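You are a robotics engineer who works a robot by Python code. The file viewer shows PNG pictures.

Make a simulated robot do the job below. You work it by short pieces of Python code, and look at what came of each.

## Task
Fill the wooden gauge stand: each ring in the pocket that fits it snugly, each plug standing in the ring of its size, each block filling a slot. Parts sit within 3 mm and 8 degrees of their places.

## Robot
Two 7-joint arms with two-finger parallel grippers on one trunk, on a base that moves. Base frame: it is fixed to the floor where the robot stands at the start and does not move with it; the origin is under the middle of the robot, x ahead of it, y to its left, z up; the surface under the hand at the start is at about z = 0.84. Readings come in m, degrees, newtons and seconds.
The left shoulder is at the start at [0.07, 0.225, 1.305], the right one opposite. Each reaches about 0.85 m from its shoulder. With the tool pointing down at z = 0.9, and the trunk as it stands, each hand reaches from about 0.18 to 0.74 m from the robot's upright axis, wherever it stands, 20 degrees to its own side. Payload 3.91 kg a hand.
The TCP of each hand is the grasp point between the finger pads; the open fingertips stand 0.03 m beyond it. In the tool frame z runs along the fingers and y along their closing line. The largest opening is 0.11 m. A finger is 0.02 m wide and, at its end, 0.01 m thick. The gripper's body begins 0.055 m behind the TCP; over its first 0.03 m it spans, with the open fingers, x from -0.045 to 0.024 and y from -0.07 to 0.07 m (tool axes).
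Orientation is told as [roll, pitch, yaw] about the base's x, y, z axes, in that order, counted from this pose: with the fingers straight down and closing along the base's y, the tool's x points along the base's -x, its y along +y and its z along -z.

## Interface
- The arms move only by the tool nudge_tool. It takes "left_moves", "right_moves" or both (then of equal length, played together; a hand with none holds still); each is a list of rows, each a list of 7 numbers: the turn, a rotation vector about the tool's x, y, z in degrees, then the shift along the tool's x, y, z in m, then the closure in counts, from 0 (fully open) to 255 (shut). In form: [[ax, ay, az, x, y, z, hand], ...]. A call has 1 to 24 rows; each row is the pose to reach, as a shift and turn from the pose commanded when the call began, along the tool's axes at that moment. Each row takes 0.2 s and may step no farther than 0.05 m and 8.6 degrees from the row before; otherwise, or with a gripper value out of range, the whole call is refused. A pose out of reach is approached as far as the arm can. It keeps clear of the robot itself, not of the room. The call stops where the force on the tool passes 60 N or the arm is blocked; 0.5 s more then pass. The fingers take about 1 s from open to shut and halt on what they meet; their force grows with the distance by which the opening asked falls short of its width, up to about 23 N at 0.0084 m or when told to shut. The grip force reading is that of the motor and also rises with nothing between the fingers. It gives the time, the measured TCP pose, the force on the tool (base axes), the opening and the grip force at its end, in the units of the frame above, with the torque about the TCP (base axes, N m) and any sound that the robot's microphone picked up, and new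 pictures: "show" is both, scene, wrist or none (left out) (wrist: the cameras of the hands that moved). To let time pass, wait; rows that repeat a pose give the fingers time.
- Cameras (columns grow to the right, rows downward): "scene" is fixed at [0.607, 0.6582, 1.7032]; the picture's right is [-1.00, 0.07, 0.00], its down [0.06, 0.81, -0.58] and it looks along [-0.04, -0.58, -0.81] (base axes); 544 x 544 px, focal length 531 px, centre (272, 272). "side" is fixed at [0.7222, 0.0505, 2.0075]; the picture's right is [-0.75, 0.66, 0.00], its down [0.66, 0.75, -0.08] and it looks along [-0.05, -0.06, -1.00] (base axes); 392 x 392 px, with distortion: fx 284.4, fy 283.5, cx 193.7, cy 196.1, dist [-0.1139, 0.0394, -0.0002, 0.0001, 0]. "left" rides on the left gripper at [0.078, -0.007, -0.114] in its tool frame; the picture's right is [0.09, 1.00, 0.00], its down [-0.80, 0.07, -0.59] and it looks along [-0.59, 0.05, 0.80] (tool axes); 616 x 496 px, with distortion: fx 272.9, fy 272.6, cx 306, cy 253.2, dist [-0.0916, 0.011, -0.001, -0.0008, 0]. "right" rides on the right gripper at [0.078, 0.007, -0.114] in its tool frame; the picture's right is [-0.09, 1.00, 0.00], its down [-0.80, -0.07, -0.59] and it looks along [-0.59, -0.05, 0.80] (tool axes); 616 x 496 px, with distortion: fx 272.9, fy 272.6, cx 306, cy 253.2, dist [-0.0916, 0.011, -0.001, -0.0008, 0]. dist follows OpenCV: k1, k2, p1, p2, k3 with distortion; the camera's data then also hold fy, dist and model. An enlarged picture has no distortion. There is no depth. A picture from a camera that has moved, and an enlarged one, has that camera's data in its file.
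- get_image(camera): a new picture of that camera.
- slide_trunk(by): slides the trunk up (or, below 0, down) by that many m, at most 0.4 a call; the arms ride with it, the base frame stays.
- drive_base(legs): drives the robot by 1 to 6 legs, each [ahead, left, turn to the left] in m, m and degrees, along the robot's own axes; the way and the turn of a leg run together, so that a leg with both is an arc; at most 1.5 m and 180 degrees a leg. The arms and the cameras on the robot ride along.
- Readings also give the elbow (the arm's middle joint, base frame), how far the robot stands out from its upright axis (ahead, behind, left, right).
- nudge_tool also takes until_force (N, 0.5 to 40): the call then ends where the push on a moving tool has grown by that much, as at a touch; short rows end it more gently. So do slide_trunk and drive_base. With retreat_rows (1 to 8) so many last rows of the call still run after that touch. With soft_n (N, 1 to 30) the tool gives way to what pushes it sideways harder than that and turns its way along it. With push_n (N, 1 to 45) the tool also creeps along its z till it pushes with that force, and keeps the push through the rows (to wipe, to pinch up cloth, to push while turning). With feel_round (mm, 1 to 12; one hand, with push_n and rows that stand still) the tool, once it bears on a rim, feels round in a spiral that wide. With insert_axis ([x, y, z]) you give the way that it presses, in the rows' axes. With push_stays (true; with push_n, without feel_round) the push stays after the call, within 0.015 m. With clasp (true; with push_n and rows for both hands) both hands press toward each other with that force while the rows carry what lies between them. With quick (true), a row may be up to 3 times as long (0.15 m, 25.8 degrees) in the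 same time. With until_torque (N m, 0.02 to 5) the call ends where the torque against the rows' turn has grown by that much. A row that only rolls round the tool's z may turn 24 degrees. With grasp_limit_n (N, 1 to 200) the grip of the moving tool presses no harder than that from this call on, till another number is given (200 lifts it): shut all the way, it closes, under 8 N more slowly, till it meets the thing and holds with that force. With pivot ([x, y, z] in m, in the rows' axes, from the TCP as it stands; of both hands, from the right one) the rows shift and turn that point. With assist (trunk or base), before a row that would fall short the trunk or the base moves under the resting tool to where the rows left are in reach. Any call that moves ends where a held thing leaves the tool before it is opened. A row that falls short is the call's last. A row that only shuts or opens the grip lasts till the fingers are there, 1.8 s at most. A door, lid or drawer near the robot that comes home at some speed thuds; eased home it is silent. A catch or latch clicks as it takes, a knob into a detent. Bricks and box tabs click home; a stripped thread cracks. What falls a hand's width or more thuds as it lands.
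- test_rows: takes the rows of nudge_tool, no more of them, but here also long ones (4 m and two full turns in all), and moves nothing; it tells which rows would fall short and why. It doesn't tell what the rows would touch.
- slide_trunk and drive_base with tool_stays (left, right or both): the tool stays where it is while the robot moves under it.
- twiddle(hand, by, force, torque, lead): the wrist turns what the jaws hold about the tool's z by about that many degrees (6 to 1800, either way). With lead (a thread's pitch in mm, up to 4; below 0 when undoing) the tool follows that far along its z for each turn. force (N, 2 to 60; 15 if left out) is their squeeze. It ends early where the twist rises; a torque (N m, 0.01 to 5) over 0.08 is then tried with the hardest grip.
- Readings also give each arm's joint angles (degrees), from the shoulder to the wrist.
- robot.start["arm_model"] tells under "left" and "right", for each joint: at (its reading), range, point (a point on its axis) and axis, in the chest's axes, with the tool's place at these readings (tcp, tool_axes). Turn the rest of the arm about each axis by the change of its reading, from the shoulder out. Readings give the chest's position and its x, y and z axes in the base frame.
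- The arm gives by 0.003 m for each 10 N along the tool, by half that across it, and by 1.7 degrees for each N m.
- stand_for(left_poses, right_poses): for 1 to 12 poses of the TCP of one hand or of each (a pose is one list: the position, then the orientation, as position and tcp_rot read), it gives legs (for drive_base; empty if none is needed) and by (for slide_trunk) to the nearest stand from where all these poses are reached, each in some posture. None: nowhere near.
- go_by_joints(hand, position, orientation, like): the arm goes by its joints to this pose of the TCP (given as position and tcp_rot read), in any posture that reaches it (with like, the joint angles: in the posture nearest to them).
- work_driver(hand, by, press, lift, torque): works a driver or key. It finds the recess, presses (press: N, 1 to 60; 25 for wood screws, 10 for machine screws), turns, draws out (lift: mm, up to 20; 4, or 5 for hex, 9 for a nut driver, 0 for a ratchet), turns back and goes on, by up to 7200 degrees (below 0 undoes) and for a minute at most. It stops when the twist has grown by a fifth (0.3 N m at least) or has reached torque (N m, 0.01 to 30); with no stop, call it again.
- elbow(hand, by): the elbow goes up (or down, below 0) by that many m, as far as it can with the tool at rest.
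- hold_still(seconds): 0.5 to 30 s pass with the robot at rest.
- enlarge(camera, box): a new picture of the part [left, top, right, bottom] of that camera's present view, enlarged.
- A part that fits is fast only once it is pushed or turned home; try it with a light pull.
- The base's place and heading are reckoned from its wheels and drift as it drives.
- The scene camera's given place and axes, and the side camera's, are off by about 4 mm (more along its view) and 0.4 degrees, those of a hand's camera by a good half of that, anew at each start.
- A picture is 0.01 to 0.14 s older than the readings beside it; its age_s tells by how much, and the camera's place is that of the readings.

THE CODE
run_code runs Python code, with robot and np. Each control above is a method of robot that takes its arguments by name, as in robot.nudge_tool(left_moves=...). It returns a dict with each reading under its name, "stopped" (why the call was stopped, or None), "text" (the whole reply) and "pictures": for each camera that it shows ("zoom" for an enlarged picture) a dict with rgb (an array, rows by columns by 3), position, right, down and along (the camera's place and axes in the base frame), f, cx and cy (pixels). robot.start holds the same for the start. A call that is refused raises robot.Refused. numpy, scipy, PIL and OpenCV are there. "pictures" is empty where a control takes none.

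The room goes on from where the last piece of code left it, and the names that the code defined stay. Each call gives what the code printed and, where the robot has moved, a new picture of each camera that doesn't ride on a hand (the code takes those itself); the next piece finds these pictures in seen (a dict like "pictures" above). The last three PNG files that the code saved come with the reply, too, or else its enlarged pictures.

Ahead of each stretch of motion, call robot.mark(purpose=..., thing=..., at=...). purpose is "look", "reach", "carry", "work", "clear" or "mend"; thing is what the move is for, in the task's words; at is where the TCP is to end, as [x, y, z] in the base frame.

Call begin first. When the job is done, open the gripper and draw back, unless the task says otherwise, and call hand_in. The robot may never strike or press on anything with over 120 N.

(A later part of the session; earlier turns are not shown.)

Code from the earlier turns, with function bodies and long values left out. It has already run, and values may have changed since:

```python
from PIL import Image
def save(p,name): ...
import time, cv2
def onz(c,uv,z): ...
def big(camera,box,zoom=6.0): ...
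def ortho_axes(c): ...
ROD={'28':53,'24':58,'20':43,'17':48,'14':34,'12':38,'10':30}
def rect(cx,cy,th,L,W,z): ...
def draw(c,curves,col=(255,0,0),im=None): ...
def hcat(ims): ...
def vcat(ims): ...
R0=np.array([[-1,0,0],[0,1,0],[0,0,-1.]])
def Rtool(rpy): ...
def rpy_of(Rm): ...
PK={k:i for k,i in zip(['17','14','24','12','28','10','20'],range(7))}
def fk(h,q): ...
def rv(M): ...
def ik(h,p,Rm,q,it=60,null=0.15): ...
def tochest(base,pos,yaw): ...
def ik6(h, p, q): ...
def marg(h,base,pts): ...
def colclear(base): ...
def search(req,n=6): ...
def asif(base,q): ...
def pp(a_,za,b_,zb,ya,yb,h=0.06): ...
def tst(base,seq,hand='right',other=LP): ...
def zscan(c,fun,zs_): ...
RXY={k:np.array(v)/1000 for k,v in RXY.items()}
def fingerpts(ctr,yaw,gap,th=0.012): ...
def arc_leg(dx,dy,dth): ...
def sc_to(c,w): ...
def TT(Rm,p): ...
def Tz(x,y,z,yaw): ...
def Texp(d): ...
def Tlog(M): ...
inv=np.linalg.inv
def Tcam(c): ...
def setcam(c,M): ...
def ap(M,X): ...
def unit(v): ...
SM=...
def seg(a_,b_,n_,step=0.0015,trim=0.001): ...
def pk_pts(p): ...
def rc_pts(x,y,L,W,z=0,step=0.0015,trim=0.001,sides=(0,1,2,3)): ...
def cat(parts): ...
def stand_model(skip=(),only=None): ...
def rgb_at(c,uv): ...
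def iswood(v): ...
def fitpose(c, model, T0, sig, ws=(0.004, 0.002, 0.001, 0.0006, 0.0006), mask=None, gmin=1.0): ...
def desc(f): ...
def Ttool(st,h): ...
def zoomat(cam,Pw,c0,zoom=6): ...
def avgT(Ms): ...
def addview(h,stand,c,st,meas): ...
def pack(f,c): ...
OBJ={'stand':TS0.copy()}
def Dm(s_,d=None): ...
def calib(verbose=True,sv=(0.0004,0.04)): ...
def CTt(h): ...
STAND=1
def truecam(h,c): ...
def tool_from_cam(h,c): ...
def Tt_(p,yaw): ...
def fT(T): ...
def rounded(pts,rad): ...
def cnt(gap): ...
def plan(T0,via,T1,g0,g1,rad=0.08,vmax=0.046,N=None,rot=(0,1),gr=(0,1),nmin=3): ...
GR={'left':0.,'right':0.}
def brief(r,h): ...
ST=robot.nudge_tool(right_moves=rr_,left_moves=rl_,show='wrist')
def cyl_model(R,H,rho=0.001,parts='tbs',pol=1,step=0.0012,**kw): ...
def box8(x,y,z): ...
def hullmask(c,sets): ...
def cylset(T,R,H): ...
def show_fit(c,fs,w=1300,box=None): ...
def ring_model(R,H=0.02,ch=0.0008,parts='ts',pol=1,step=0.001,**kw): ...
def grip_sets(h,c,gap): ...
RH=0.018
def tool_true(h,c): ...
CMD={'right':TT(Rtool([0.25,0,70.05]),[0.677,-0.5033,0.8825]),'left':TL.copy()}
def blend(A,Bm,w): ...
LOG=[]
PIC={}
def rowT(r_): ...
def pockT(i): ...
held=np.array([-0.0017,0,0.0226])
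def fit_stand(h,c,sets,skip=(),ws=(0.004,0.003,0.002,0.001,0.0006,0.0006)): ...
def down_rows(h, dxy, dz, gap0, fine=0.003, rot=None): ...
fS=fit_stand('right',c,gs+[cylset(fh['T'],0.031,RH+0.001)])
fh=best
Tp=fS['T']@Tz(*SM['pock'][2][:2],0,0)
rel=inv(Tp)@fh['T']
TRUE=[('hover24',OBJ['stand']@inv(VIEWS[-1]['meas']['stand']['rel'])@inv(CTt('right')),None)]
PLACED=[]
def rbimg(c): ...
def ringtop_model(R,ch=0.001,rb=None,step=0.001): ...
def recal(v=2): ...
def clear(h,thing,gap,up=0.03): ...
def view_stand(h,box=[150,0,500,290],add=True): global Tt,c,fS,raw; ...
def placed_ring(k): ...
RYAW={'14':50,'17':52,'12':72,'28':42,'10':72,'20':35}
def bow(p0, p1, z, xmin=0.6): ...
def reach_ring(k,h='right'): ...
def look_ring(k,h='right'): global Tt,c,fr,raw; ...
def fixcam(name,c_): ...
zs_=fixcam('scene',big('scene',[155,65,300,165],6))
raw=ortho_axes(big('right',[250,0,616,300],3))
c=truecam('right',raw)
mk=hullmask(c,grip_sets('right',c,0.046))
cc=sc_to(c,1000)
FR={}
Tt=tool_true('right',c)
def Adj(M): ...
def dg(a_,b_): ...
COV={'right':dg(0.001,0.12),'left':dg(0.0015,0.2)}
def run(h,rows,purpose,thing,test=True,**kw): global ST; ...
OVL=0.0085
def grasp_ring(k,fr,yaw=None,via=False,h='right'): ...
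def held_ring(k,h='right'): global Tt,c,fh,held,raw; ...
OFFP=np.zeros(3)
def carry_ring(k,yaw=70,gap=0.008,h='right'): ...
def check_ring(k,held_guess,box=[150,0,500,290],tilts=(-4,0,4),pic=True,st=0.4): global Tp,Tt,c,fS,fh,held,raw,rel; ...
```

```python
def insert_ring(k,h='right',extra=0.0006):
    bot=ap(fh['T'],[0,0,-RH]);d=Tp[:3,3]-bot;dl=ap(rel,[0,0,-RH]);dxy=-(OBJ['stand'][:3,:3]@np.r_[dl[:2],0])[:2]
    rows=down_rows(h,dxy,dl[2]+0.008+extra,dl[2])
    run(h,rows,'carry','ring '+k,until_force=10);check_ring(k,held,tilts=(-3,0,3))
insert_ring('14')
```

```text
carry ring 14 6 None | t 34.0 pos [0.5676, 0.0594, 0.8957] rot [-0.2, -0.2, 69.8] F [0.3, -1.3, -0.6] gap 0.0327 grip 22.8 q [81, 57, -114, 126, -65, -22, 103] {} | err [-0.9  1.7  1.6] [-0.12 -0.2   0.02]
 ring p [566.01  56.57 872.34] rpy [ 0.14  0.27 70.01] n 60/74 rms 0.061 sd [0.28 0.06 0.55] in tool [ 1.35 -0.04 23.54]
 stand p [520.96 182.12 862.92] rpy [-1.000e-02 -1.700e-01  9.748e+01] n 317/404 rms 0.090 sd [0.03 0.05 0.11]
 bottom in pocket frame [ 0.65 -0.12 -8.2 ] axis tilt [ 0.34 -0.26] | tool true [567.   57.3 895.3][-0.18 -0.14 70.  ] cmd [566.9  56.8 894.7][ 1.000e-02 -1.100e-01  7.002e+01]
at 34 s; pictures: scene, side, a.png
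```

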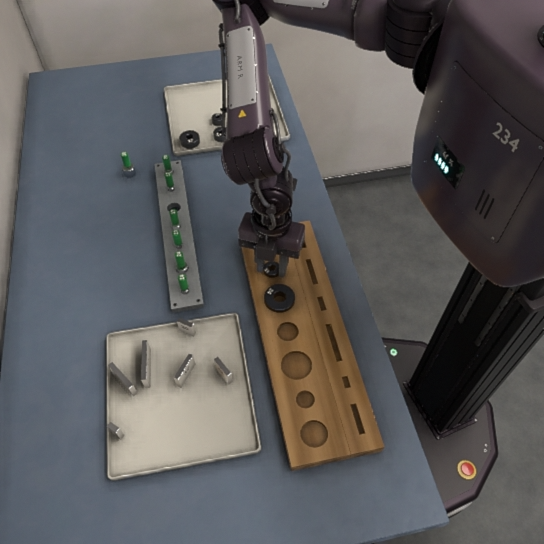

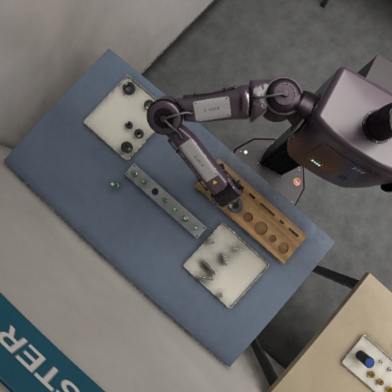

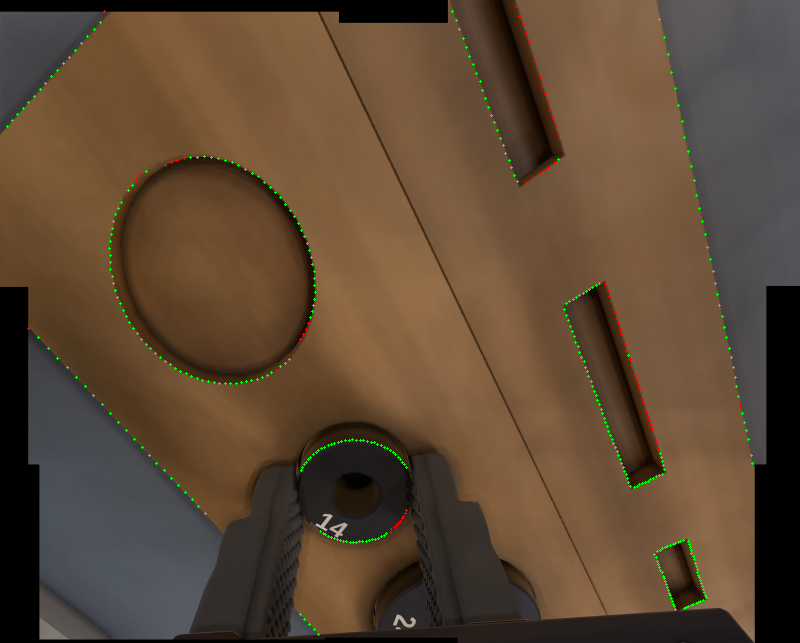

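```python
clear('right','ring 14',0.046,0.026);PLACED.append('14');placed_ring('14')
def tray_check():
    zs_=fixcam('scene',big('scene',[160,70,295,160],4))
    for k in ROD:
        if k in PLACED: continue
        try:
            f_=fitpose(zs_,ring_model(ROD[k]/2000,RH,0.001),Tz(*RXY[k],0.8595,0),[.003,.003,.0002,.05,.05,.01],ws=(0.002,0.001));print(' tray',k,((f_['T'][:2,3]-RXY[k])*1000).round(1),f_['n'],f_['ntot'],end=';')
        except Exception as e: print(' tray',k,'NOT FOUND',end=';')
    print();return zs_
zs_=tray_check();save(zs_,'b.png')
RSEEN={k:np.r_[RXY[k]+[-0.0003,0.0015],0.86] for k in ROD}
```

```text
clear ring 14 4 None | t 35.7 pos [0.5694, 0.0594, 0.9221] rot [-0.2, -0.2, 69.7] F [-0.2, 0.4, -0.4] gap 0.0460 grip 0.0 q [84, 58, -112, 129, -70, -19, 106] {} | err [1.2 1.  0.7] [-0.09 -0.09 -0.03]
 stand p [521.61 181.99 861.93] rpy [ 3.000e-02 -3.000e-02  9.752e+01] n 403/498 rms 0.094 sd [0.03 0.04 0.09] | tool true [568.2  56.8 920.9][-0.08 -0.14 70.  ] cmd [567.3  57.  920.9][ 1.000e-02 -1.200e-01  6.999e+01]
 ring top in pocket frame [ 0.38 -0.27 10.47] tilt [ 0.37 -0.43] 105 106
 tray 28 [1.1 2. ] 5 100; tray 20 [-1.4  0. ] 19 83; tray 17 [ 0.1 -0.5] 88 92; tray 12 [-0.2 -0.5] 50 75; tray 10 [-0.2 -0.4] 44 63;
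at 36 s; pictures: scene, side, b.png
```

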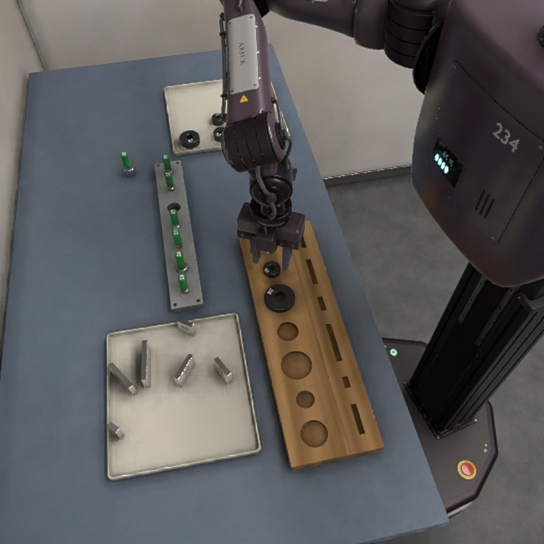

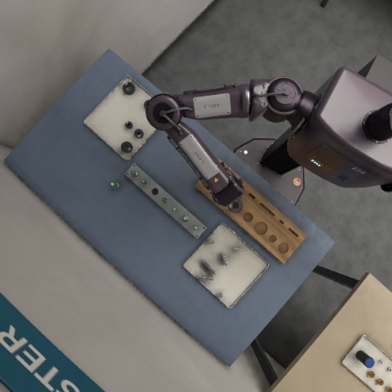

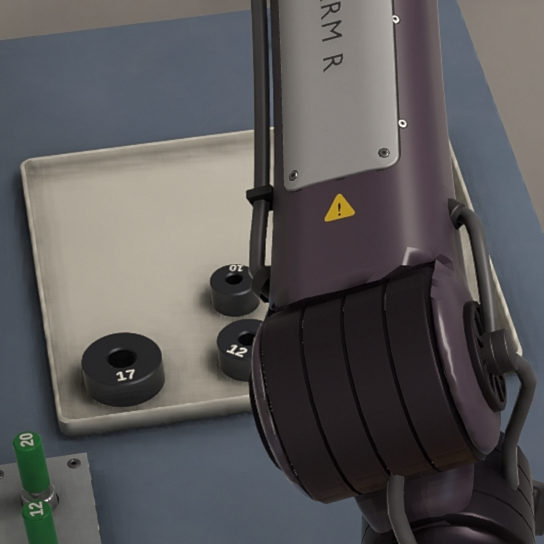

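```python
def look_ring(k,h='right'):
    global raw,c,fr,Tt
    raw=ortho_axes(big(h,[235,130,385,290],5));c=truecam(h,raw);Tt=tool_true(h,c);mk=hullmask(c,grip_sets(h,c,ST[h+'_finger_gap']));fr=None
    for dx,dy in((0,0),(0.003,0),(-0.003,0),(0,0.003),(0,-0.003)):
        try: f_=fitpose(c,ring_model(ROD[k]/2000,RH,0.001),Tz(*(RSEEN[k]+[dx,dy,0]),0),[.01,.01,.001,.05,.05,.01],ws=(0.003,0.0015,0.0007,0.0007),mask=mk)
        except Exception: continue
        if fr is None or f_['n']>fr['n']: fr=f_
    print(' ring',desc(fr),'in tool',((inv(Tt)@fr['T'])[:3,3]*1000).round(2))
    fr=fitpose(c,ringtop_model(ROD[k]/2000),fr['T'],[.01,.01,.0015,.05,.05,.01],ws=(0.001,0.0006,0.0006),mask=mk,gmin=0.3)
    print('  top',desc(fr),'in tool',((inv(Tt)@fr['T'])[:3,3]*1000).round(2))
    F=fingerpts(fr['T'][:2,3],RYAW[k],ST[h+'_finger_gap'],0.0105)
    im=draw(c,[np.c_[cv2.convexHull(F[i:i+15].astype(np.float32))[:,0],np.full(len(cv2.convexHull(F[i:i+15].astype(np.float32))),0.851)] for i in(0,15)],im=show_fit(c,[fr],2000))
    Image.fromarray(cv2.resize(np.clip(im*1.4,0,255).astype(np.uint8),None,fx=0.7,fy=0.7,interpolation=cv2.INTER_AREA)).save('a.png')
    return fr['n']>0.7*fr['ntot']
OVL=0.0092
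ok=reach_ring('12')
if ok:
    grasp_ring('12',fr);held_ring('12')
```

```text
reach ring 12 13 None | t 39.4 pos [0.6594, -0.3627, 0.9073] rot [-0.4, -0.2, 71.9] F [-0.2, -0.2, -0.1] gap 0.0515 grip 0.1 q [87, 101, -114, 82, -62, 4, 18] {} | err [1.  0.4 0.1] [-0.33 -0.22  0.14]
 ring p [ 655.84 -364.88  859.74] rpy [-0.  0. -0.] n 73/84 rms 0.033 sd [0.07 0.18 0.29] in tool [ 1.34  1.98 45.9 ]
  top p [ 655.84 -364.87  859.72] rpy [-0.  0. -0.] n 118/119 rms 0.024 sd [0.04 0.07 0.15] in tool [ 1.32  1.99 45.92]
reach ring 12 5 None | t 41.5 pos [0.6558, -0.3647, 0.883] rot [-0.2, -0.3, 71.9] F [0.8, 0.8, 0.0] gap 0.0365 grip 23.3 q [85, 99, -118, 80, -56, 6, 19] {} | err [-0.1 -0.4  1. ] [-0.1 -0.3  0.2]
 held [-4.800e-01 -2.000e-02  2.188e+01] 83 83 0.032
at 42 s; pictures: scene, side, a.png
```

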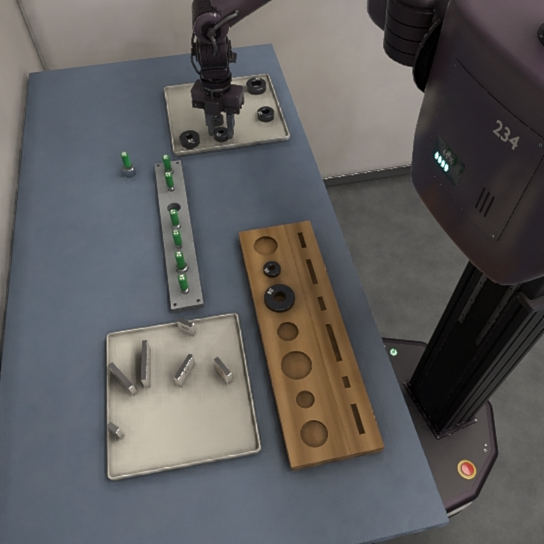

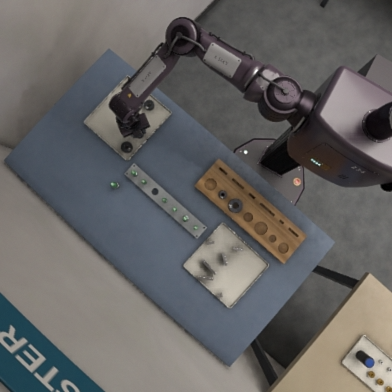

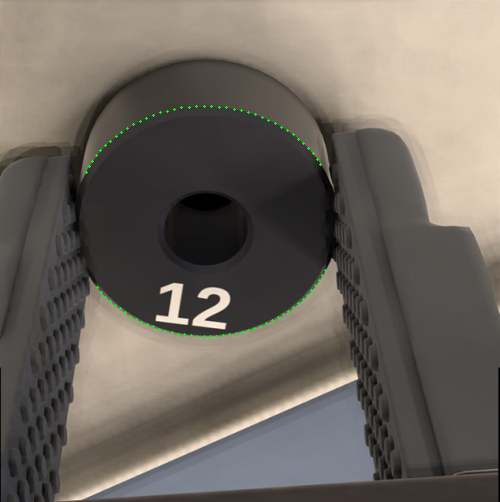

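```python
def aligned():
    dl=ap(rel,[0,0,-RH]);return fh['n']>0.75*fh['ntot'] and fS['n']>150 and np.linalg.norm(dl[:2])<0.003 and dl[2]>0.003
def seated():
    dl=ap(rel,[0,0,-RH]);return dl[2]<-0.0066 and np.degrees(np.linalg.norm(rel[:2,2]))<2.5
carry_ring('12')
if aligned(): insert_ring('12');print(seated())
```

```text
carry ring 12 18 None | t 46.2 pos [0.5496, 0.1923, 0.9095] rot [-0.4, 0.1, 69.8] F [0.1, 0.7, -0.5] gap 0.0365 grip 23.0 q [87, 26, -114, 116, -68, -13, 127] {} | err [-0.3 -0.8  0. ] [-0.25  0.12  0.04]
 ring p [548.79 191.54 888.23] rpy [-0.26  0.48 70.04] n 81/83 rms 0.058 sd [0.18 0.05 0.33] in tool [-0.54 -0.08 22.01]
 stand p [522.17 181.11 862.99] rpy [ 0.   -0.   97.42] n 288/390 rms 0.089 sd [0.04 0.03 0.05]
 bottom in pocket frame [-0.57  0.36  7.24] axis tilt [0.55 0.01] | tool true [548.  191.6 909.3][-0.2   0.18 70.09] cmd [548.3 191.9 909.8][-1.000e-02  0.000e+00  7.001e+01]
carry ring 12 6 None | t 47.7 pos [0.5501, 0.1925, 0.8941] rot [-0.4, 0.2, 69.8] F [-0.1, 0.2, -0.8] gap 0.0365 grip 23.3 q [85, 25, -115, 114, -66, -15, 125] {} | err [-0.4 -1.   0.3] [-0.24  0.17  0.09]
 ring p [548.57 191.9  872.18] rpy [-2.000e-02  5.900e-01  7.016e+01] n 72/83 rms 0.055 sd [0.27 0.05 0.51] in tool [-0.62 -0.06 22.26]
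 stand p [521.73 180.9  862.35] rpy [ 2.000e-02 -2.000e-02  9.755e+01] n 203/295 rms 0.088 sd [0.05 0.03 0.05]
 bottom in pocket frame [-0.1   0.14 -8.15] axis tilt [ 0.56 -0.23] | tool true [548.2 192.1 894.1][-0.23  0.19 70.08] cmd [548.5 192.4 894. ][-2.000e-02  0.000e+00  7.002e+01]
True
at 48 s; pictures: scene, side, a.png
```

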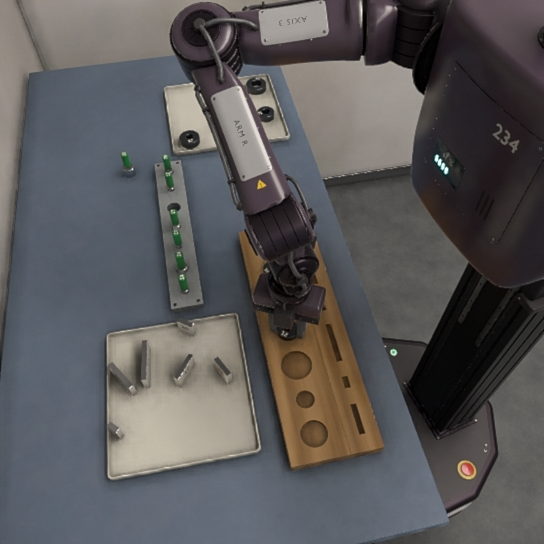

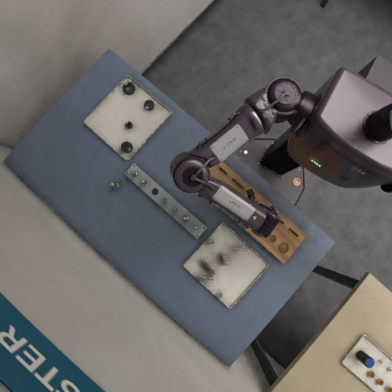

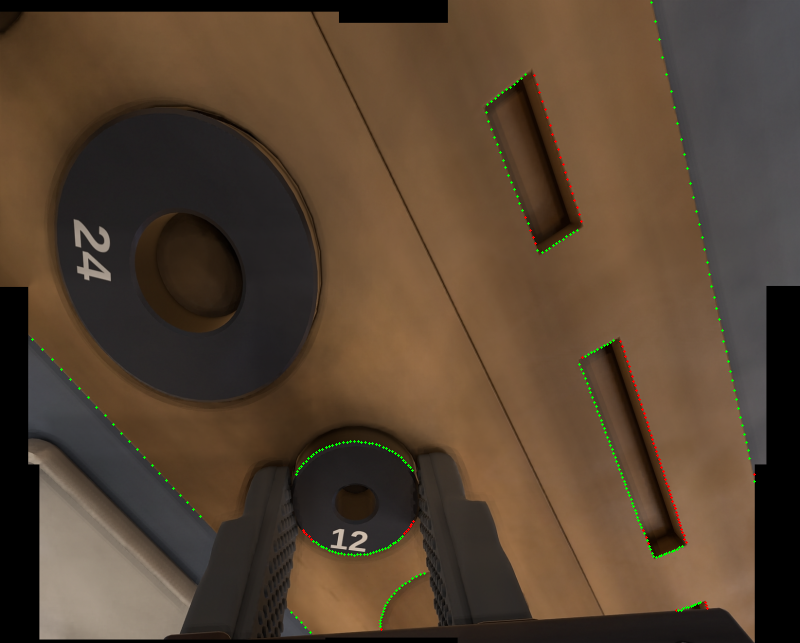

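```python
def release_ring(k):
    clear('right','ring '+k,ROD[k]/1000+0.012,0.026);PLACED.append(k);placed_ring(k)
release_ring('12')
RSEEN={k:np.r_[RXY[k]+[-0.0012,0.001],0.86] for k in ROD}
if reach_ring('10'):
    grasp_ring('10',fr);held_ring('10')
```

```text
clear ring 12 4 None | t 49.4 pos [0.5511, 0.194, 0.9206] rot [-0.4, 0.2, 69.8] F [-0.2, -0.4, 0.1] gap 0.0504 grip 0.1 q [87, 26, -112, 117, -69, -12, 128] {} | err [ 0.9  1.2 -0.2] [-0.22  0.17  0.02]
 stand p [521.87 182.52 861.72] rpy [ 3.000e-02 -2.000e-02  9.746e+01] n 315/414 rms 0.098 sd [0.04 0.03 0.05] | tool true [549.3 193.2 919.1][-0.23  0.19 70.07] cmd [548.6 192.5 919.9][-4.000e-02  1.000e-02  7.001e+01]
 ring top in pocket frame [-0.1  -0.15 10.47] tilt [ 0.58 -0.36] 117 119
reach ring 10 17 None | t 54.2 pos [0.6641, -0.4202, 0.9083] rot [-0.2, 0.0, 71.8] F [0.7, 1.0, 0.4] gap 0.0443 grip 0.1 q [87, 98, -116, 68, -63, 10, 9] {} | err [0.4 0.5 1. ] [-0.09  0.06  0.08]
 ring p [ 665.36 -421.66  859.71] rpy [-0.  0. -0.] n 57/68 rms 0.032 sd [0.1  0.23 0.4 ] in tool [ 0.37 -0.33 46.75]
  top p [ 665.41 -421.55  859.47] rpy [-0.  0. -0.] n 93/94 rms 0.042 sd [0.05 0.1  0.23] in tool [ 0.25 -0.34 46.99]
reach ring 10 5 None | t 56.3 pos [0.6625, -0.4208, 0.8802] rot [0.1, -0.1, 71.8] F [-0.3, -0.4, -0.1] gap 0.0292 grip 23.0 q [84, 94, -121, 66, -56, 14, 12] {} | err [-1.2  0.4 -0.8] [ 0.24 -0.02  0.02]
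 held [-1.01  0.03 19.54] 62 64 0.05
at 56 s; pictures: scene, side, a.png
```

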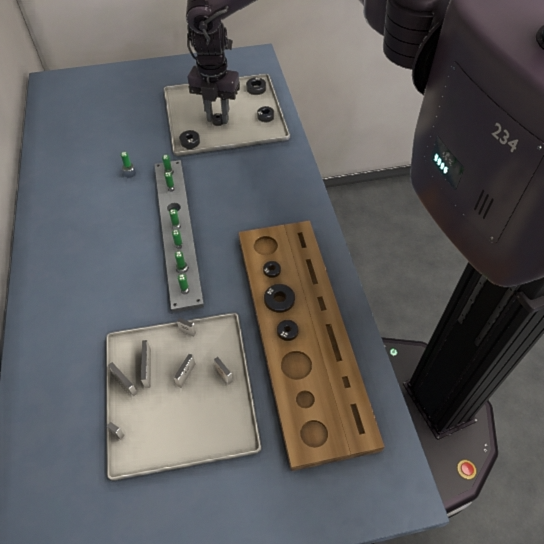

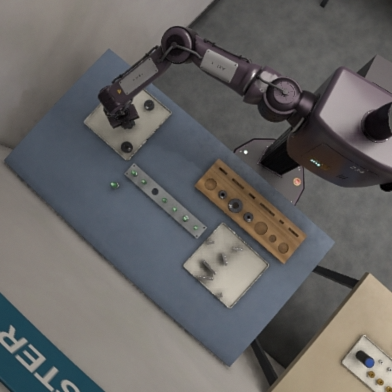

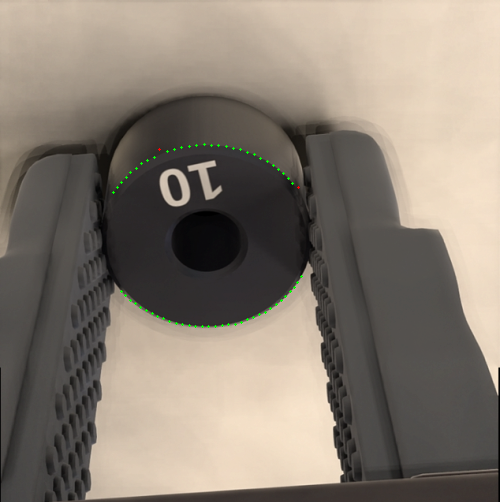

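```python
def insert_ring(k,h='right',extra=0.0006):
    dl=ap(rel,[0,0,-RH]);dxy=-(OBJ['stand'][:3,:3]@np.r_[dl[:2],0])[:2]
    depth=min(0.008+extra,held[2]+RH-0.03-0.0006)
    rows=down_rows(h,dxy,dl[2]+depth,dl[2])
    run(h,rows,'carry','ring '+k,until_force=10);check_ring(k,held,tilts=(-3,0,3))
carry_ring('10')
if aligned(): insert_ring('10');print(seated())
```

```text
carry ring 10 22 None | t 61.7 pos [0.5325, 0.325, 0.9074] rot [-0.2, 0.1, 69.7] F [-0.6, 0.1, 0.0] gap 0.0292 grip 22.9 q [86, 1, -111, 94, -68, -5, 132] {} | err [-0.2  2.1 -0.2] [-0.15  0.07  0.03]
 ring p [532.14 324.25 887.98] rpy [-0.23  0.13 70.12] n 65/65 rms 0.041 sd [0.2  0.05 0.35] in tool [-0.81 -0.   19.09]
 stand p [522.62 181.14 862.18] rpy [ 1.700e-01 -6.000e-02  9.763e+01] n 352/485 rms 0.078 sd [0.03 0.05 0.11]
 bottom in pocket frame [ 1.96 -0.4   7.74] axis tilt [0.28 0.32] | tool true [531.1 323.9 906.8][-3.700e-01  5.000e-02  6.996e+01] cmd [531.2 321.8 907.5][-1.e-02  0.e+00  7.e+01]
carry ring 10 5 None | t 63.0 pos [0.5336, 0.3209, 0.8943] rot [-0.1, 0.0, 69.7] F [-1.2, 1.4, -0.9] gap 0.0292 grip 23.5 q [85, 1, -113, 94, -67, -6, 131] {} | err [0.  0.3 1.1] [-0.    0.02  0.02]
 ring p [531.21 321.32 874.64] rpy [ 0.21  0.36 70.1 ] n 55/65 rms 0.053 sd [0.35 0.06 0.63] in tool [-0.98  0.02 19.49]
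 stand p [521.66 180.93 862.55] rpy [ 3.000e-01 -6.000e-02  9.759e+01] n 274/399 rms 0.073 sd [0.03 0.05 0.11]
 bottom in pocket frame [-0.72  0.13 -5.9 ] axis tilt [ 0.28 -0.05] | tool true [531.  321.  893.6][-0.31 -0.   69.97] cmd [531.  319.9 893.4][-0.e+00 -1.e-02  7.e+01]
False
at 63 s; pictures: scene, side, a.png
```

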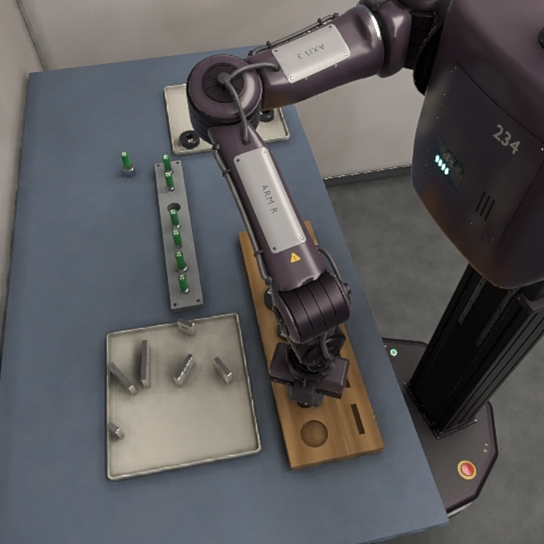

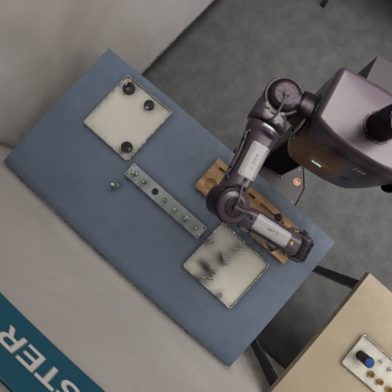

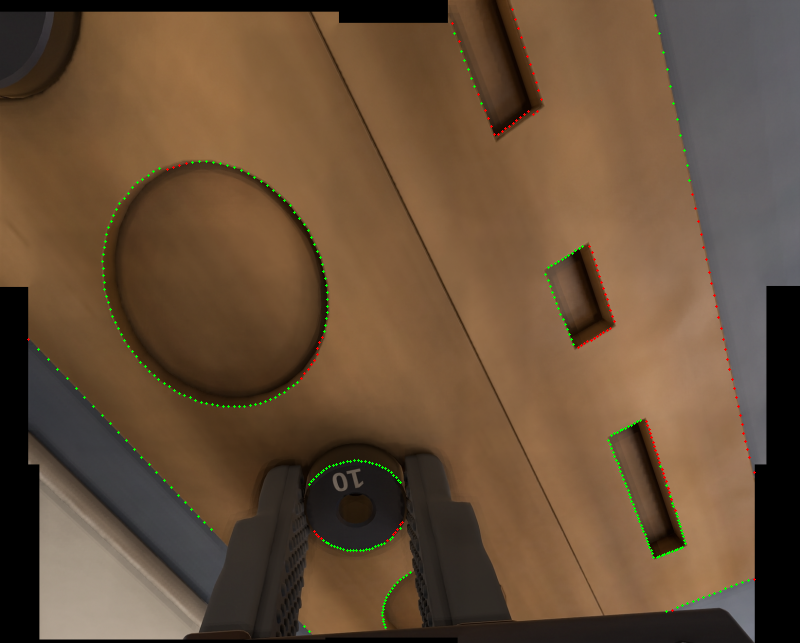

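```python
release_ring('10');recal(1)
RSEEN={k:np.r_[RXY[k]+[0.0,0.001],0.86] for k in ROD}
ok=reach_ring('28');print(ok)
```

```text
clear ring 10 4 None | t 64.5 pos [0.5336, 0.3205, 0.9177] rot [-0.1, 0.0, 69.7] F [0.3, -0.7, -0.1] gap 0.0418 grip 0.0 q [88, 1, -111, 96, -68, -4, 133] {} | err [ 0.3  0.3 -1.5] [-0.   -0.03 -0.05]
 stand p [521.73 181.85 861.79] rpy [ 0.25 -0.11 97.5 ] n 363/478 rms 0.081 sd [0.03 0.05 0.11] | tool true [531.2 320.6 918. ][-2.800e-01 -4.000e-02  6.993e+01] cmd [531.1 319.9 919.2][-1.000e-02  0.000e+00  6.999e+01]
 ring top in pocket frame [-0.8  -0.39 10.38] tilt [ 0.61 -0.26] 92 94
cost 82.3 231 fg [-0.39  0.54 -0.1 ]
 X left [0.2  0.66 0.58][ 0.16 -0.01  0.13]
 X right [-0.24 -0.75  1.77][-0.19 -0.07  0.15]
 D 0 [-1.35 -0.3   0.44][-0.08  0.08  0.01]
 D 1 [-1.94 -2.29  0.17][0.05 0.02 0.23]
  view [ 0.26 -0.12 -0.16][ 0.11  0.01 -0.01]
reach ring 28 23 None | t 70.3 pos [0.5615, -0.5495, 0.9047] rot [0.3, -0.1, 41.6] F [0.7, -0.9, 1.2] gap 0.0626 grip 0.1 q [83, 99, -128, 47, -54, 30, 23] {} | err [ 0.6 -1.  -1.9] [ 0.34 -0.03 -0.1 ]
 ring p [ 562.89 -547.12  857.64] rpy [-0.01 -0.01  0.  ] n 107/115 rms 0.058 sd [0.1  0.09 0.18] in tool [-1.21  2.38 46.47]
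  top p [ 562.21 -548.11  859.49] rpy [-0.    0.01 -0.  ] n 145/166 rms 0.060 sd [0.04 0.05 0.13] in tool [-4.000e-02  2.110e+00  4.461e+01]
True
at 70 s; pictures: scene, side, a.png
```

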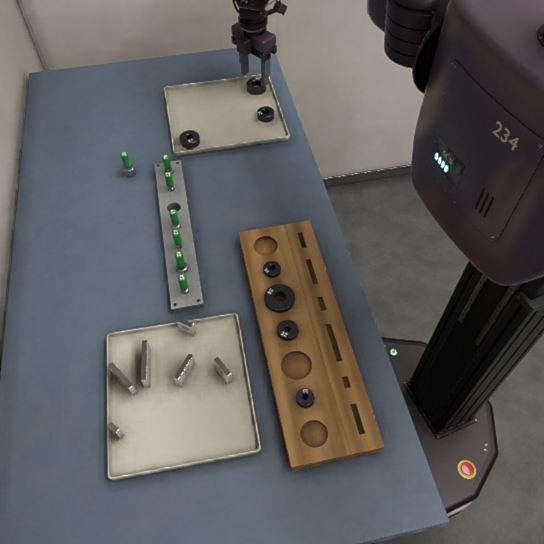

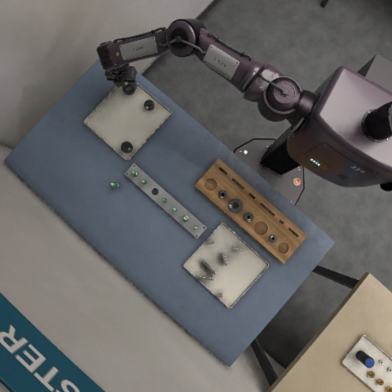

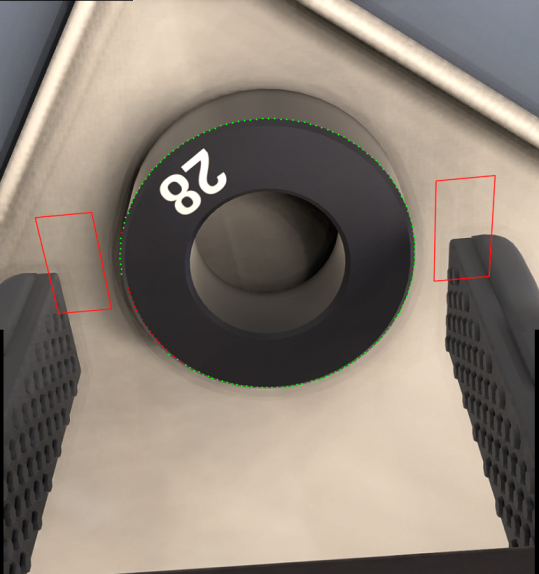

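```python
OVL=0.0088
grasp_ring('28',fr);held_ring('28')
assert abs(ST['right_finger_gap']-0.052)<0.002 and held[2]<0.0245
OFFP=np.array([0,-0.0005,0])
carry_ring('28')
if aligned(): insert_ring('28');print(seated())
```

```text
reach ring 28 5 None | t 73.1 pos [0.5606, -0.5442, 0.8818] rot [0.0, 0.0, 41.7] F [0.5, -0.9, -0.4] gap 0.0521 grip 23.0 q [79, 97, -134, 49, -42, 33, 33] {} | err [ 0.5  1.3 -1.4] [ 0.01  0.05 -0.07]
 held [ 0.4   0.03 20.86] 120 123 0.052
carry ring 28 23 None | t 78.7 pos [0.542, 0.2613, 0.9071] rot [-0.1, -0.1, 69.9] F [-0.1, 0.5, -2.1] gap 0.0521 grip 22.6 q [88, 12, -113, 107, -67, -8, 131] {} | err [-0.3  0.6 -1.2] [-0.03 -0.1   0.16]
 ring p [539.51 259.16 887.68] rpy [ 0.21  0.15 70.2 ] n 123/123 rms 0.033 sd [0.1  0.03 0.19] in tool [ 4.900e-01 -1.000e-02  2.048e+01]
 stand p [520.57 181.52 862.34] rpy [3.000e-02 1.000e-02 9.748e+01] n 272/380 rms 0.096 sd [0.05 0.04 0.08]
 bottom in pocket frame [-0.46 -0.74  7.37] axis tilt [ 0.02 -0.23] | tool true [540.8 259.6 907.8][-2.000e-02 -9.000e-02  7.019e+01] cmd [539.9 259.4 908.7][-1.e-02  1.e-02  7.e+01]
carry ring 28 6 None | t 80.4 pos [0.54, 0.2611, 0.8953] rot [-0.1, -0.1, 69.9] F [0.2, 0.0, -2.1] gap 0.0521 grip 22.5 q [86, 12, -114, 105, -65, -10, 130] {} | err [-0.6  0.8  1.9] [-0.03 -0.11  0.14]
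 ring p [539.03 260.59 874.9 ] rpy [ 0.27  0.38 70.18] n 115/123 rms 0.032 sd [0.13 0.04 0.26] in tool [ 5.600e-01 -1.000e-02  2.037e+01]
 stand p [521.55 183.27 862.96] rpy [-3.000e-02  1.000e-02  9.748e+01] n 183/286 rms 0.093 sd [0.06 0.05 0.1 ]
 bottom in pocket frame [-0.63  0.82 -6.06] axis tilt [ 0.2  -0.44] | tool true [539.3 259.4 894.3][ 2.000e-02 -7.000e-02  7.017e+01] cmd [539.  259.9 893.7][-0.000e+00 -1.000e-02  7.001e+01]
False
at 80 s; pictures: scene, side, a.png
```

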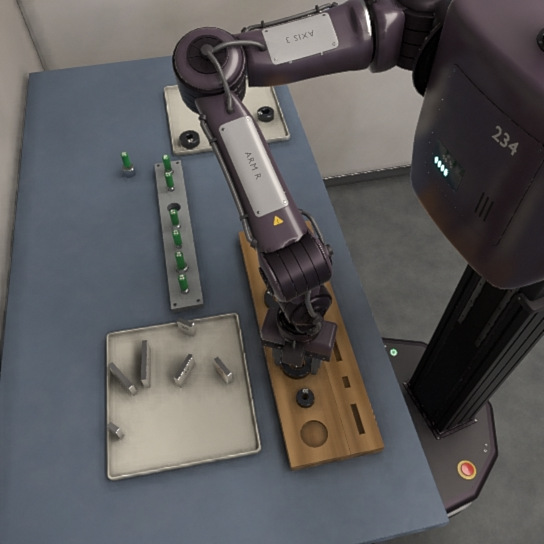

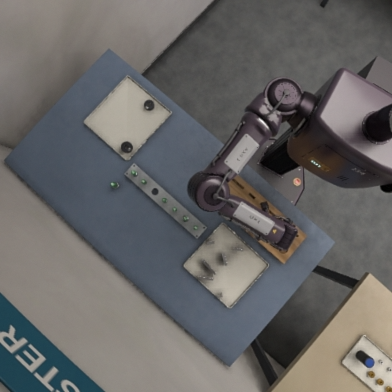

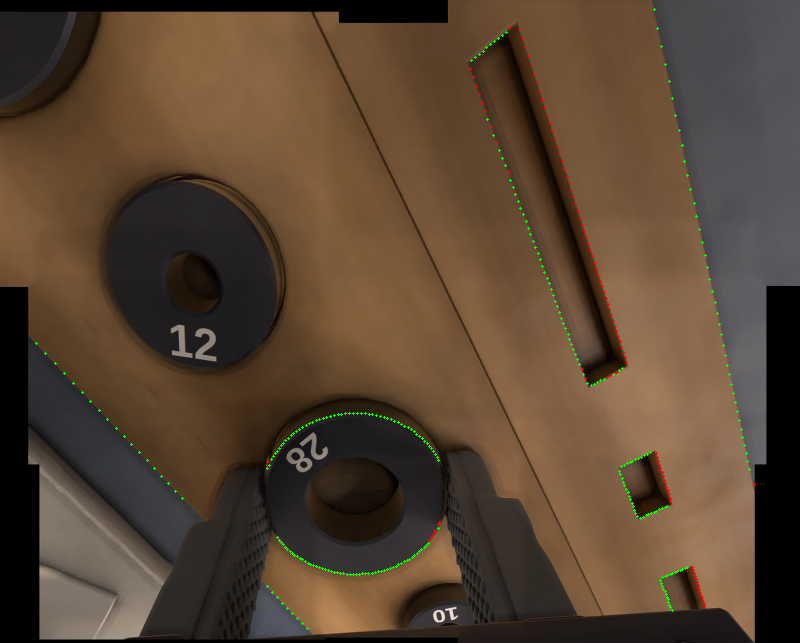

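```python
release_ring('28')
ims=[]
for k in('75','20'):
    v=SM['slot'][k];Pw=ap(fS['T'],[v[0]+(0.028 if k=='75' else 0),v[1],0]);z=truecam('right',zoomat('right',ap(inv(Dm(1)),Pw),PIC['right']))
    z['rgb']=np.clip(z['rgb']*1.7,0,255).astype(np.uint8)
    ims.append(draw(z,[ap(fS['T'],rect(v[0],v[1],0,v[2]+0.002,v[3]+0.002,0))]))
Image.fromarray(hcat(ims)).save('a.png')
```

```text
clear ring 28 4 None | t 82.0 pos [0.5403, 0.2602, 0.92] rot [-0.1, -0.1, 69.9] F [0.4, 0.0, 0.8] gap 0.0652 grip 0.1 q [89, 12, -113, 108, -68, -7, 133] {} | err [-0.8 -0.7  0.4] [-0.06 -0.08  0.11]
 stand p [521.05 181.39 862.21] rpy [-7.000e-02 -0.000e+00  9.743e+01] n 297/388 rms 0.124 sd [0.05 0.04 0.09] | tool true [538.9 259.3 919.8][-1.000e-02 -1.000e-02  7.015e+01] cmd [538.9 259.8 919.8][-1.000e-02 -1.000e-02  7.002e+01]
 ring top in pocket frame [-0.07  0.55 10.49] tilt [ 0.4  -0.41] 164 166
at 82 s; pictures: scene, side, a.png
```

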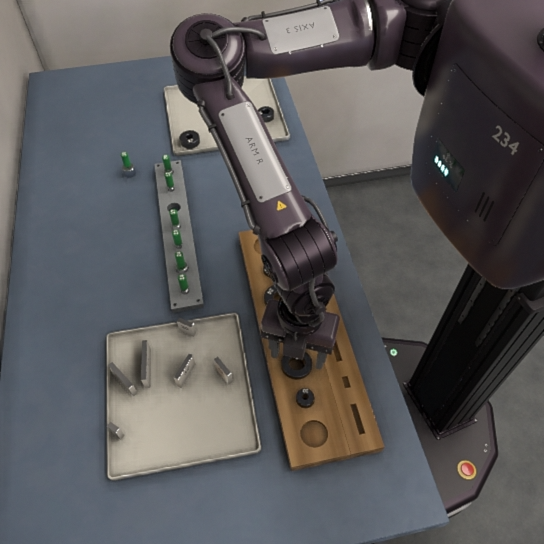

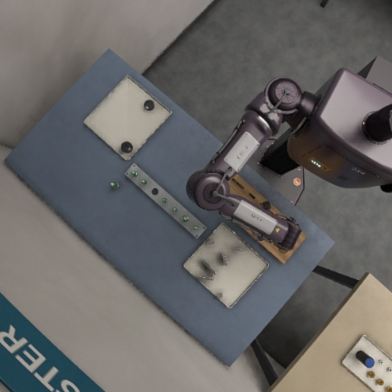

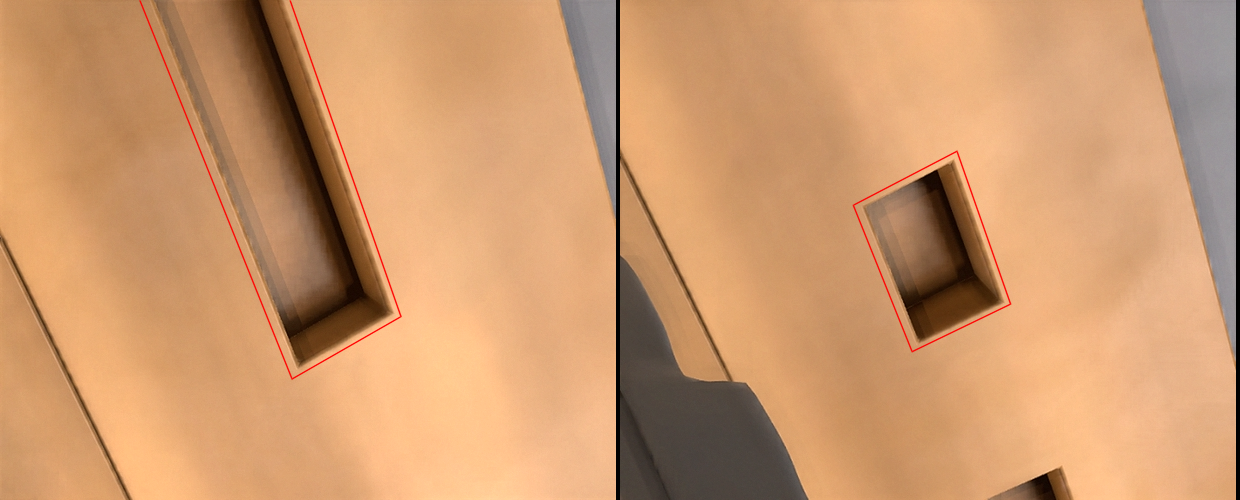

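```python
RAWS=[('right',raw,fS['T'].copy(),c,list(PLACED),ST['right_finger_gap'])]
ok=reach_ring('20');print(ok)
```

```text
reach ring 20 19 None | t 86.9 pos [0.5446, -0.4306, 0.9075] rot [0.1, 0.1, 34.7] F [0.7, -0.8, -0.3] gap 0.0553 grip 0.0 q [86, 119, -115, 85, -61, 4, 40] {} | err [-0.5  0.4  0.4] [ 0.14  0.13 -0.08]
 ring p [ 545.59 -432.16  857.56] rpy [ 0.  0. -0.] n 62/94 rms 0.077 sd [0.2  0.15 0.37] in tool [-0.72 -0.53 48.31]
  top p [ 545.14 -432.65  858.71] rpy [0.01 0.01 0.  ] n 112/135 rms 0.068 sd [0.07 0.06 0.18] in tool [-0.06 -0.66 47.16]
True
at 87 s; pictures: scene, side, a.png
```

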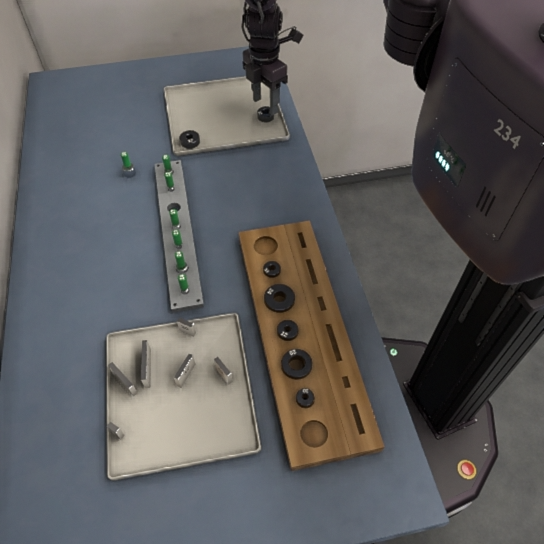

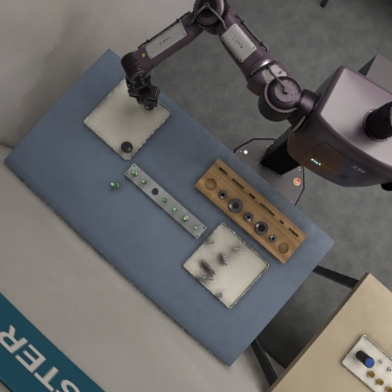

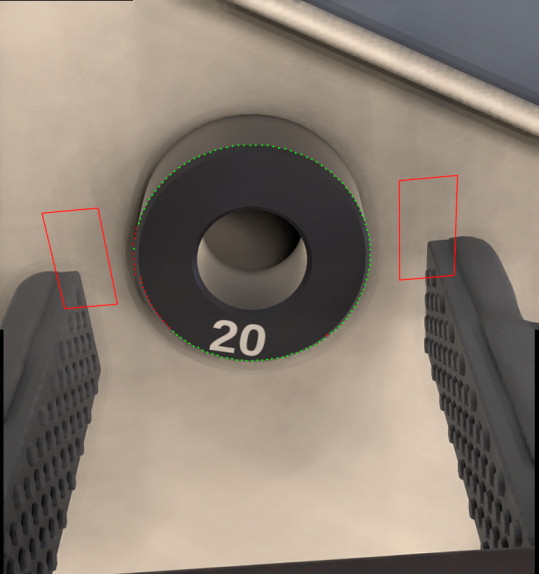

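```python
fr['T'][2,3]=0.8593
grasp_ring('20',fr);held_ring('20')
assert abs(ST['right_finger_gap']-0.042)<0.002 and held[2]<0.0245
OFFP=np.array([0,-0.001,0])
carry_ring('20');RAWS.append(('right',raw,fS['T'].copy(),c,list(PLACED)+['20'],ST['right_finger_gap']))
if aligned(): insert_ring('20');print(seated())
```

```text
reach ring 20 5 None | t 89.0 pos [0.5448, -0.4314, 0.8801] rot [0.0, -0.1, 34.7] F [-0.1, 0.9, 1.9] gap 0.0413 grip 23.1 q [87, 116, -121, 82, -56, 5, 41] {} | err [ 0.   0.2 -0.8] [ 0.05 -0.02 -0.05]
 held [-2.900e-01 -1.000e-02  2.127e+01] 91 96 0.064
carry ring 20 24 None | t 94.3 pos [0.5274, 0.3817, 0.9098] rot [0.0, 0.0, 69.8] F [0.2, 0.0, -2.1] gap 0.0413 grip 22.7 q [88, -10, -113, 83, -66, 1, 132] {} | err [0.5 1.9 1.1] [ 0.05  0.03 -0.  ]
 ring p [523.73 381.9  890.14] rpy [ 0.22  0.09 69.97] n 94/94 rms 0.016 sd [0.14 0.04 0.26] in tool [-0.00e+00 -1.00e-02  2.05e+01]
 stand p [521.57 181.49 863.14] rpy [ 2.30e-01 -5.00e-02  9.75e+01] n 230/286 rms 0.072 sd [0.04 0.11 0.18]
 bottom in pocket frame [ 1.28 -0.18  8.95] axis tilt [ 0.02 -0.  ] | tool true [523.8 382.  909.5][-1.800e-01  4.000e-02  6.993e+01] cmd [523.8 379.6 909.4][ 1.000e-02 -1.000e-02  6.999e+01]
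carry ring 20 6 None | t 95.7 pos [0.5252, 0.3801, 0.8936] rot [0.0, 0.0, 69.8] F [1.5, 0.1, 3.4] gap 0.0413 grip 22.7 q [86, -10, -115, 81, -65, 0, 131] {} | err [-0.7  1.   1.4] [ 0.01 -0.   -0.02]
 ring p [523.64 379.46 873.61] rpy [ 0.41  0.39 69.93] n 92/94 rms 0.041 sd [0.19 0.04 0.36] in tool [6.000e-02 2.000e-02 2.045e+01]
 stand p [522.44 180.76 862.2 ] rpy [ 0.15 -0.13 97.56] n 153/237 rms 0.064 sd [0.06 0.19 0.24]
 bottom in pocket frame [-0.4   0.84 -6.95] axis tilt [ 0.28 -0.39] | tool true [523.1 380.4 893.5][-2.100e-01  6.000e-02  6.983e+01] cmd [523.7 378.4 892.8][ 1.e-02 -2.e-02  7.e+01]
True
at 96 s; pictures: scene, side, a.png
```

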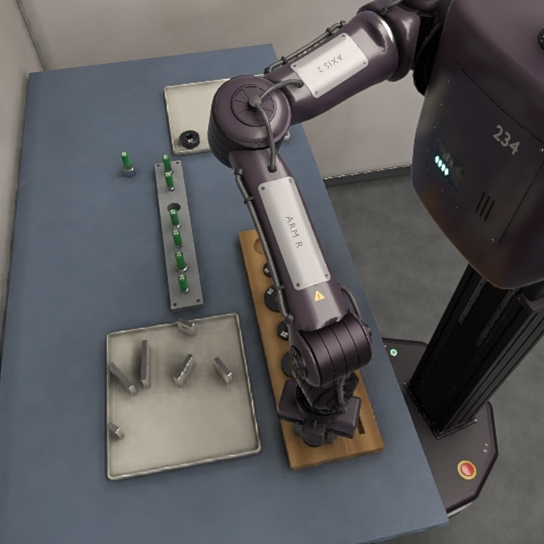

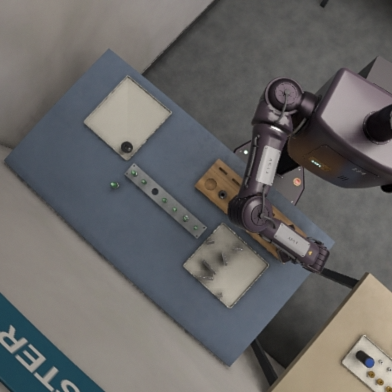

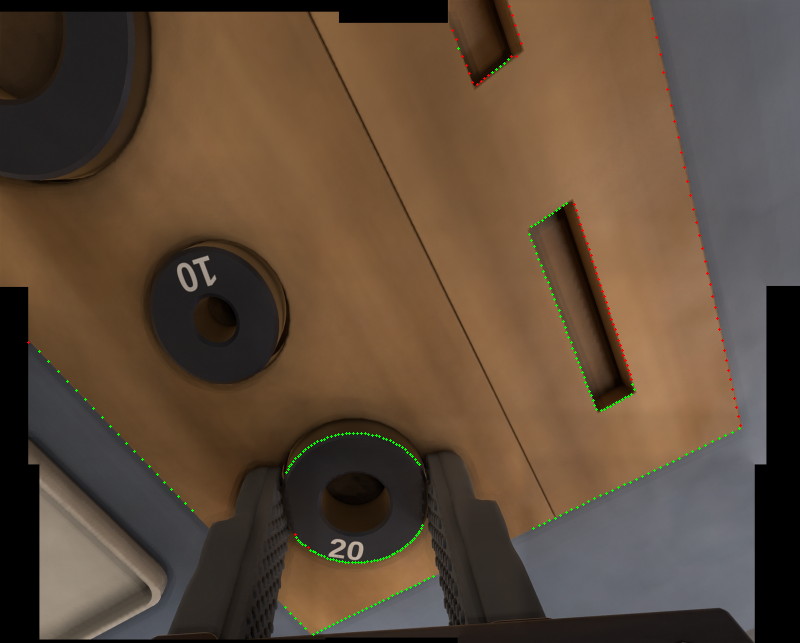

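```python
release_ring('20');RAWS.append(('right',raw,fS['T'].copy(),c,list(PLACED),ST['right_finger_gap']))
RSEEN['17']=np.r_[RXY['17']+[-0.001,0.001],0.8597]
ok=reach_ring('17');print(ok)
```

```text
clear ring 20 4 None | t 98.4 pos [0.5256, 0.3784, 0.917] rot [0.0, 0.1, 69.8] F [0.6, 0.3, -0.3] gap 0.0551 grip 0.0 q [89, -9, -112, 84, -67, 1, 133] {} | err [-0.4 -0.9 -0.7] [ 0.02  0.13 -0.03]
 stand p [521.95 180.53 864.14] rpy [ 0.11 -0.   97.47] n 196/261 rms 0.071 sd [0.06 0.11 0.21] | tool true [523.3 378.7 916.9][-0.07  0.12 69.9 ] cmd [523.6 378.3 918.7][ 1.e-02 -1.e-02  7.e+01]
 ring top in pocket frame [-0.33  0.37 10.12] tilt [ 0.26 -0.2 ] 134 135
reach ring 17 20 None | t 103.5 pos [0.7326, -0.3529, 0.9068] rot [-0.2, -0.1, 51.8] F [-0.7, 1.5, 0.4] gap 0.0563 grip 0.1 q [91, 87, -120, 68, -62, 10, 40] {} | err [0.4 0.2 0.8] [-0.19 -0.12  0.08]
 ring p [ 733.55 -352.59  859.97] rpy [-0.  0. -0.] n 77/104 rms 0.049 sd [0.13 0.18 0.32] in tool [-0.14  0.33 46.81]
  top p [ 733.56 -352.58  859.98] rpy [-0.01  0.01 -0.  ] n 149/150 rms 0.045 sd [0.04 0.05 0.12] in tool [-0.15  0.32 46.8 ]
True
at 104 s; pictures: scene, side, a.png
```

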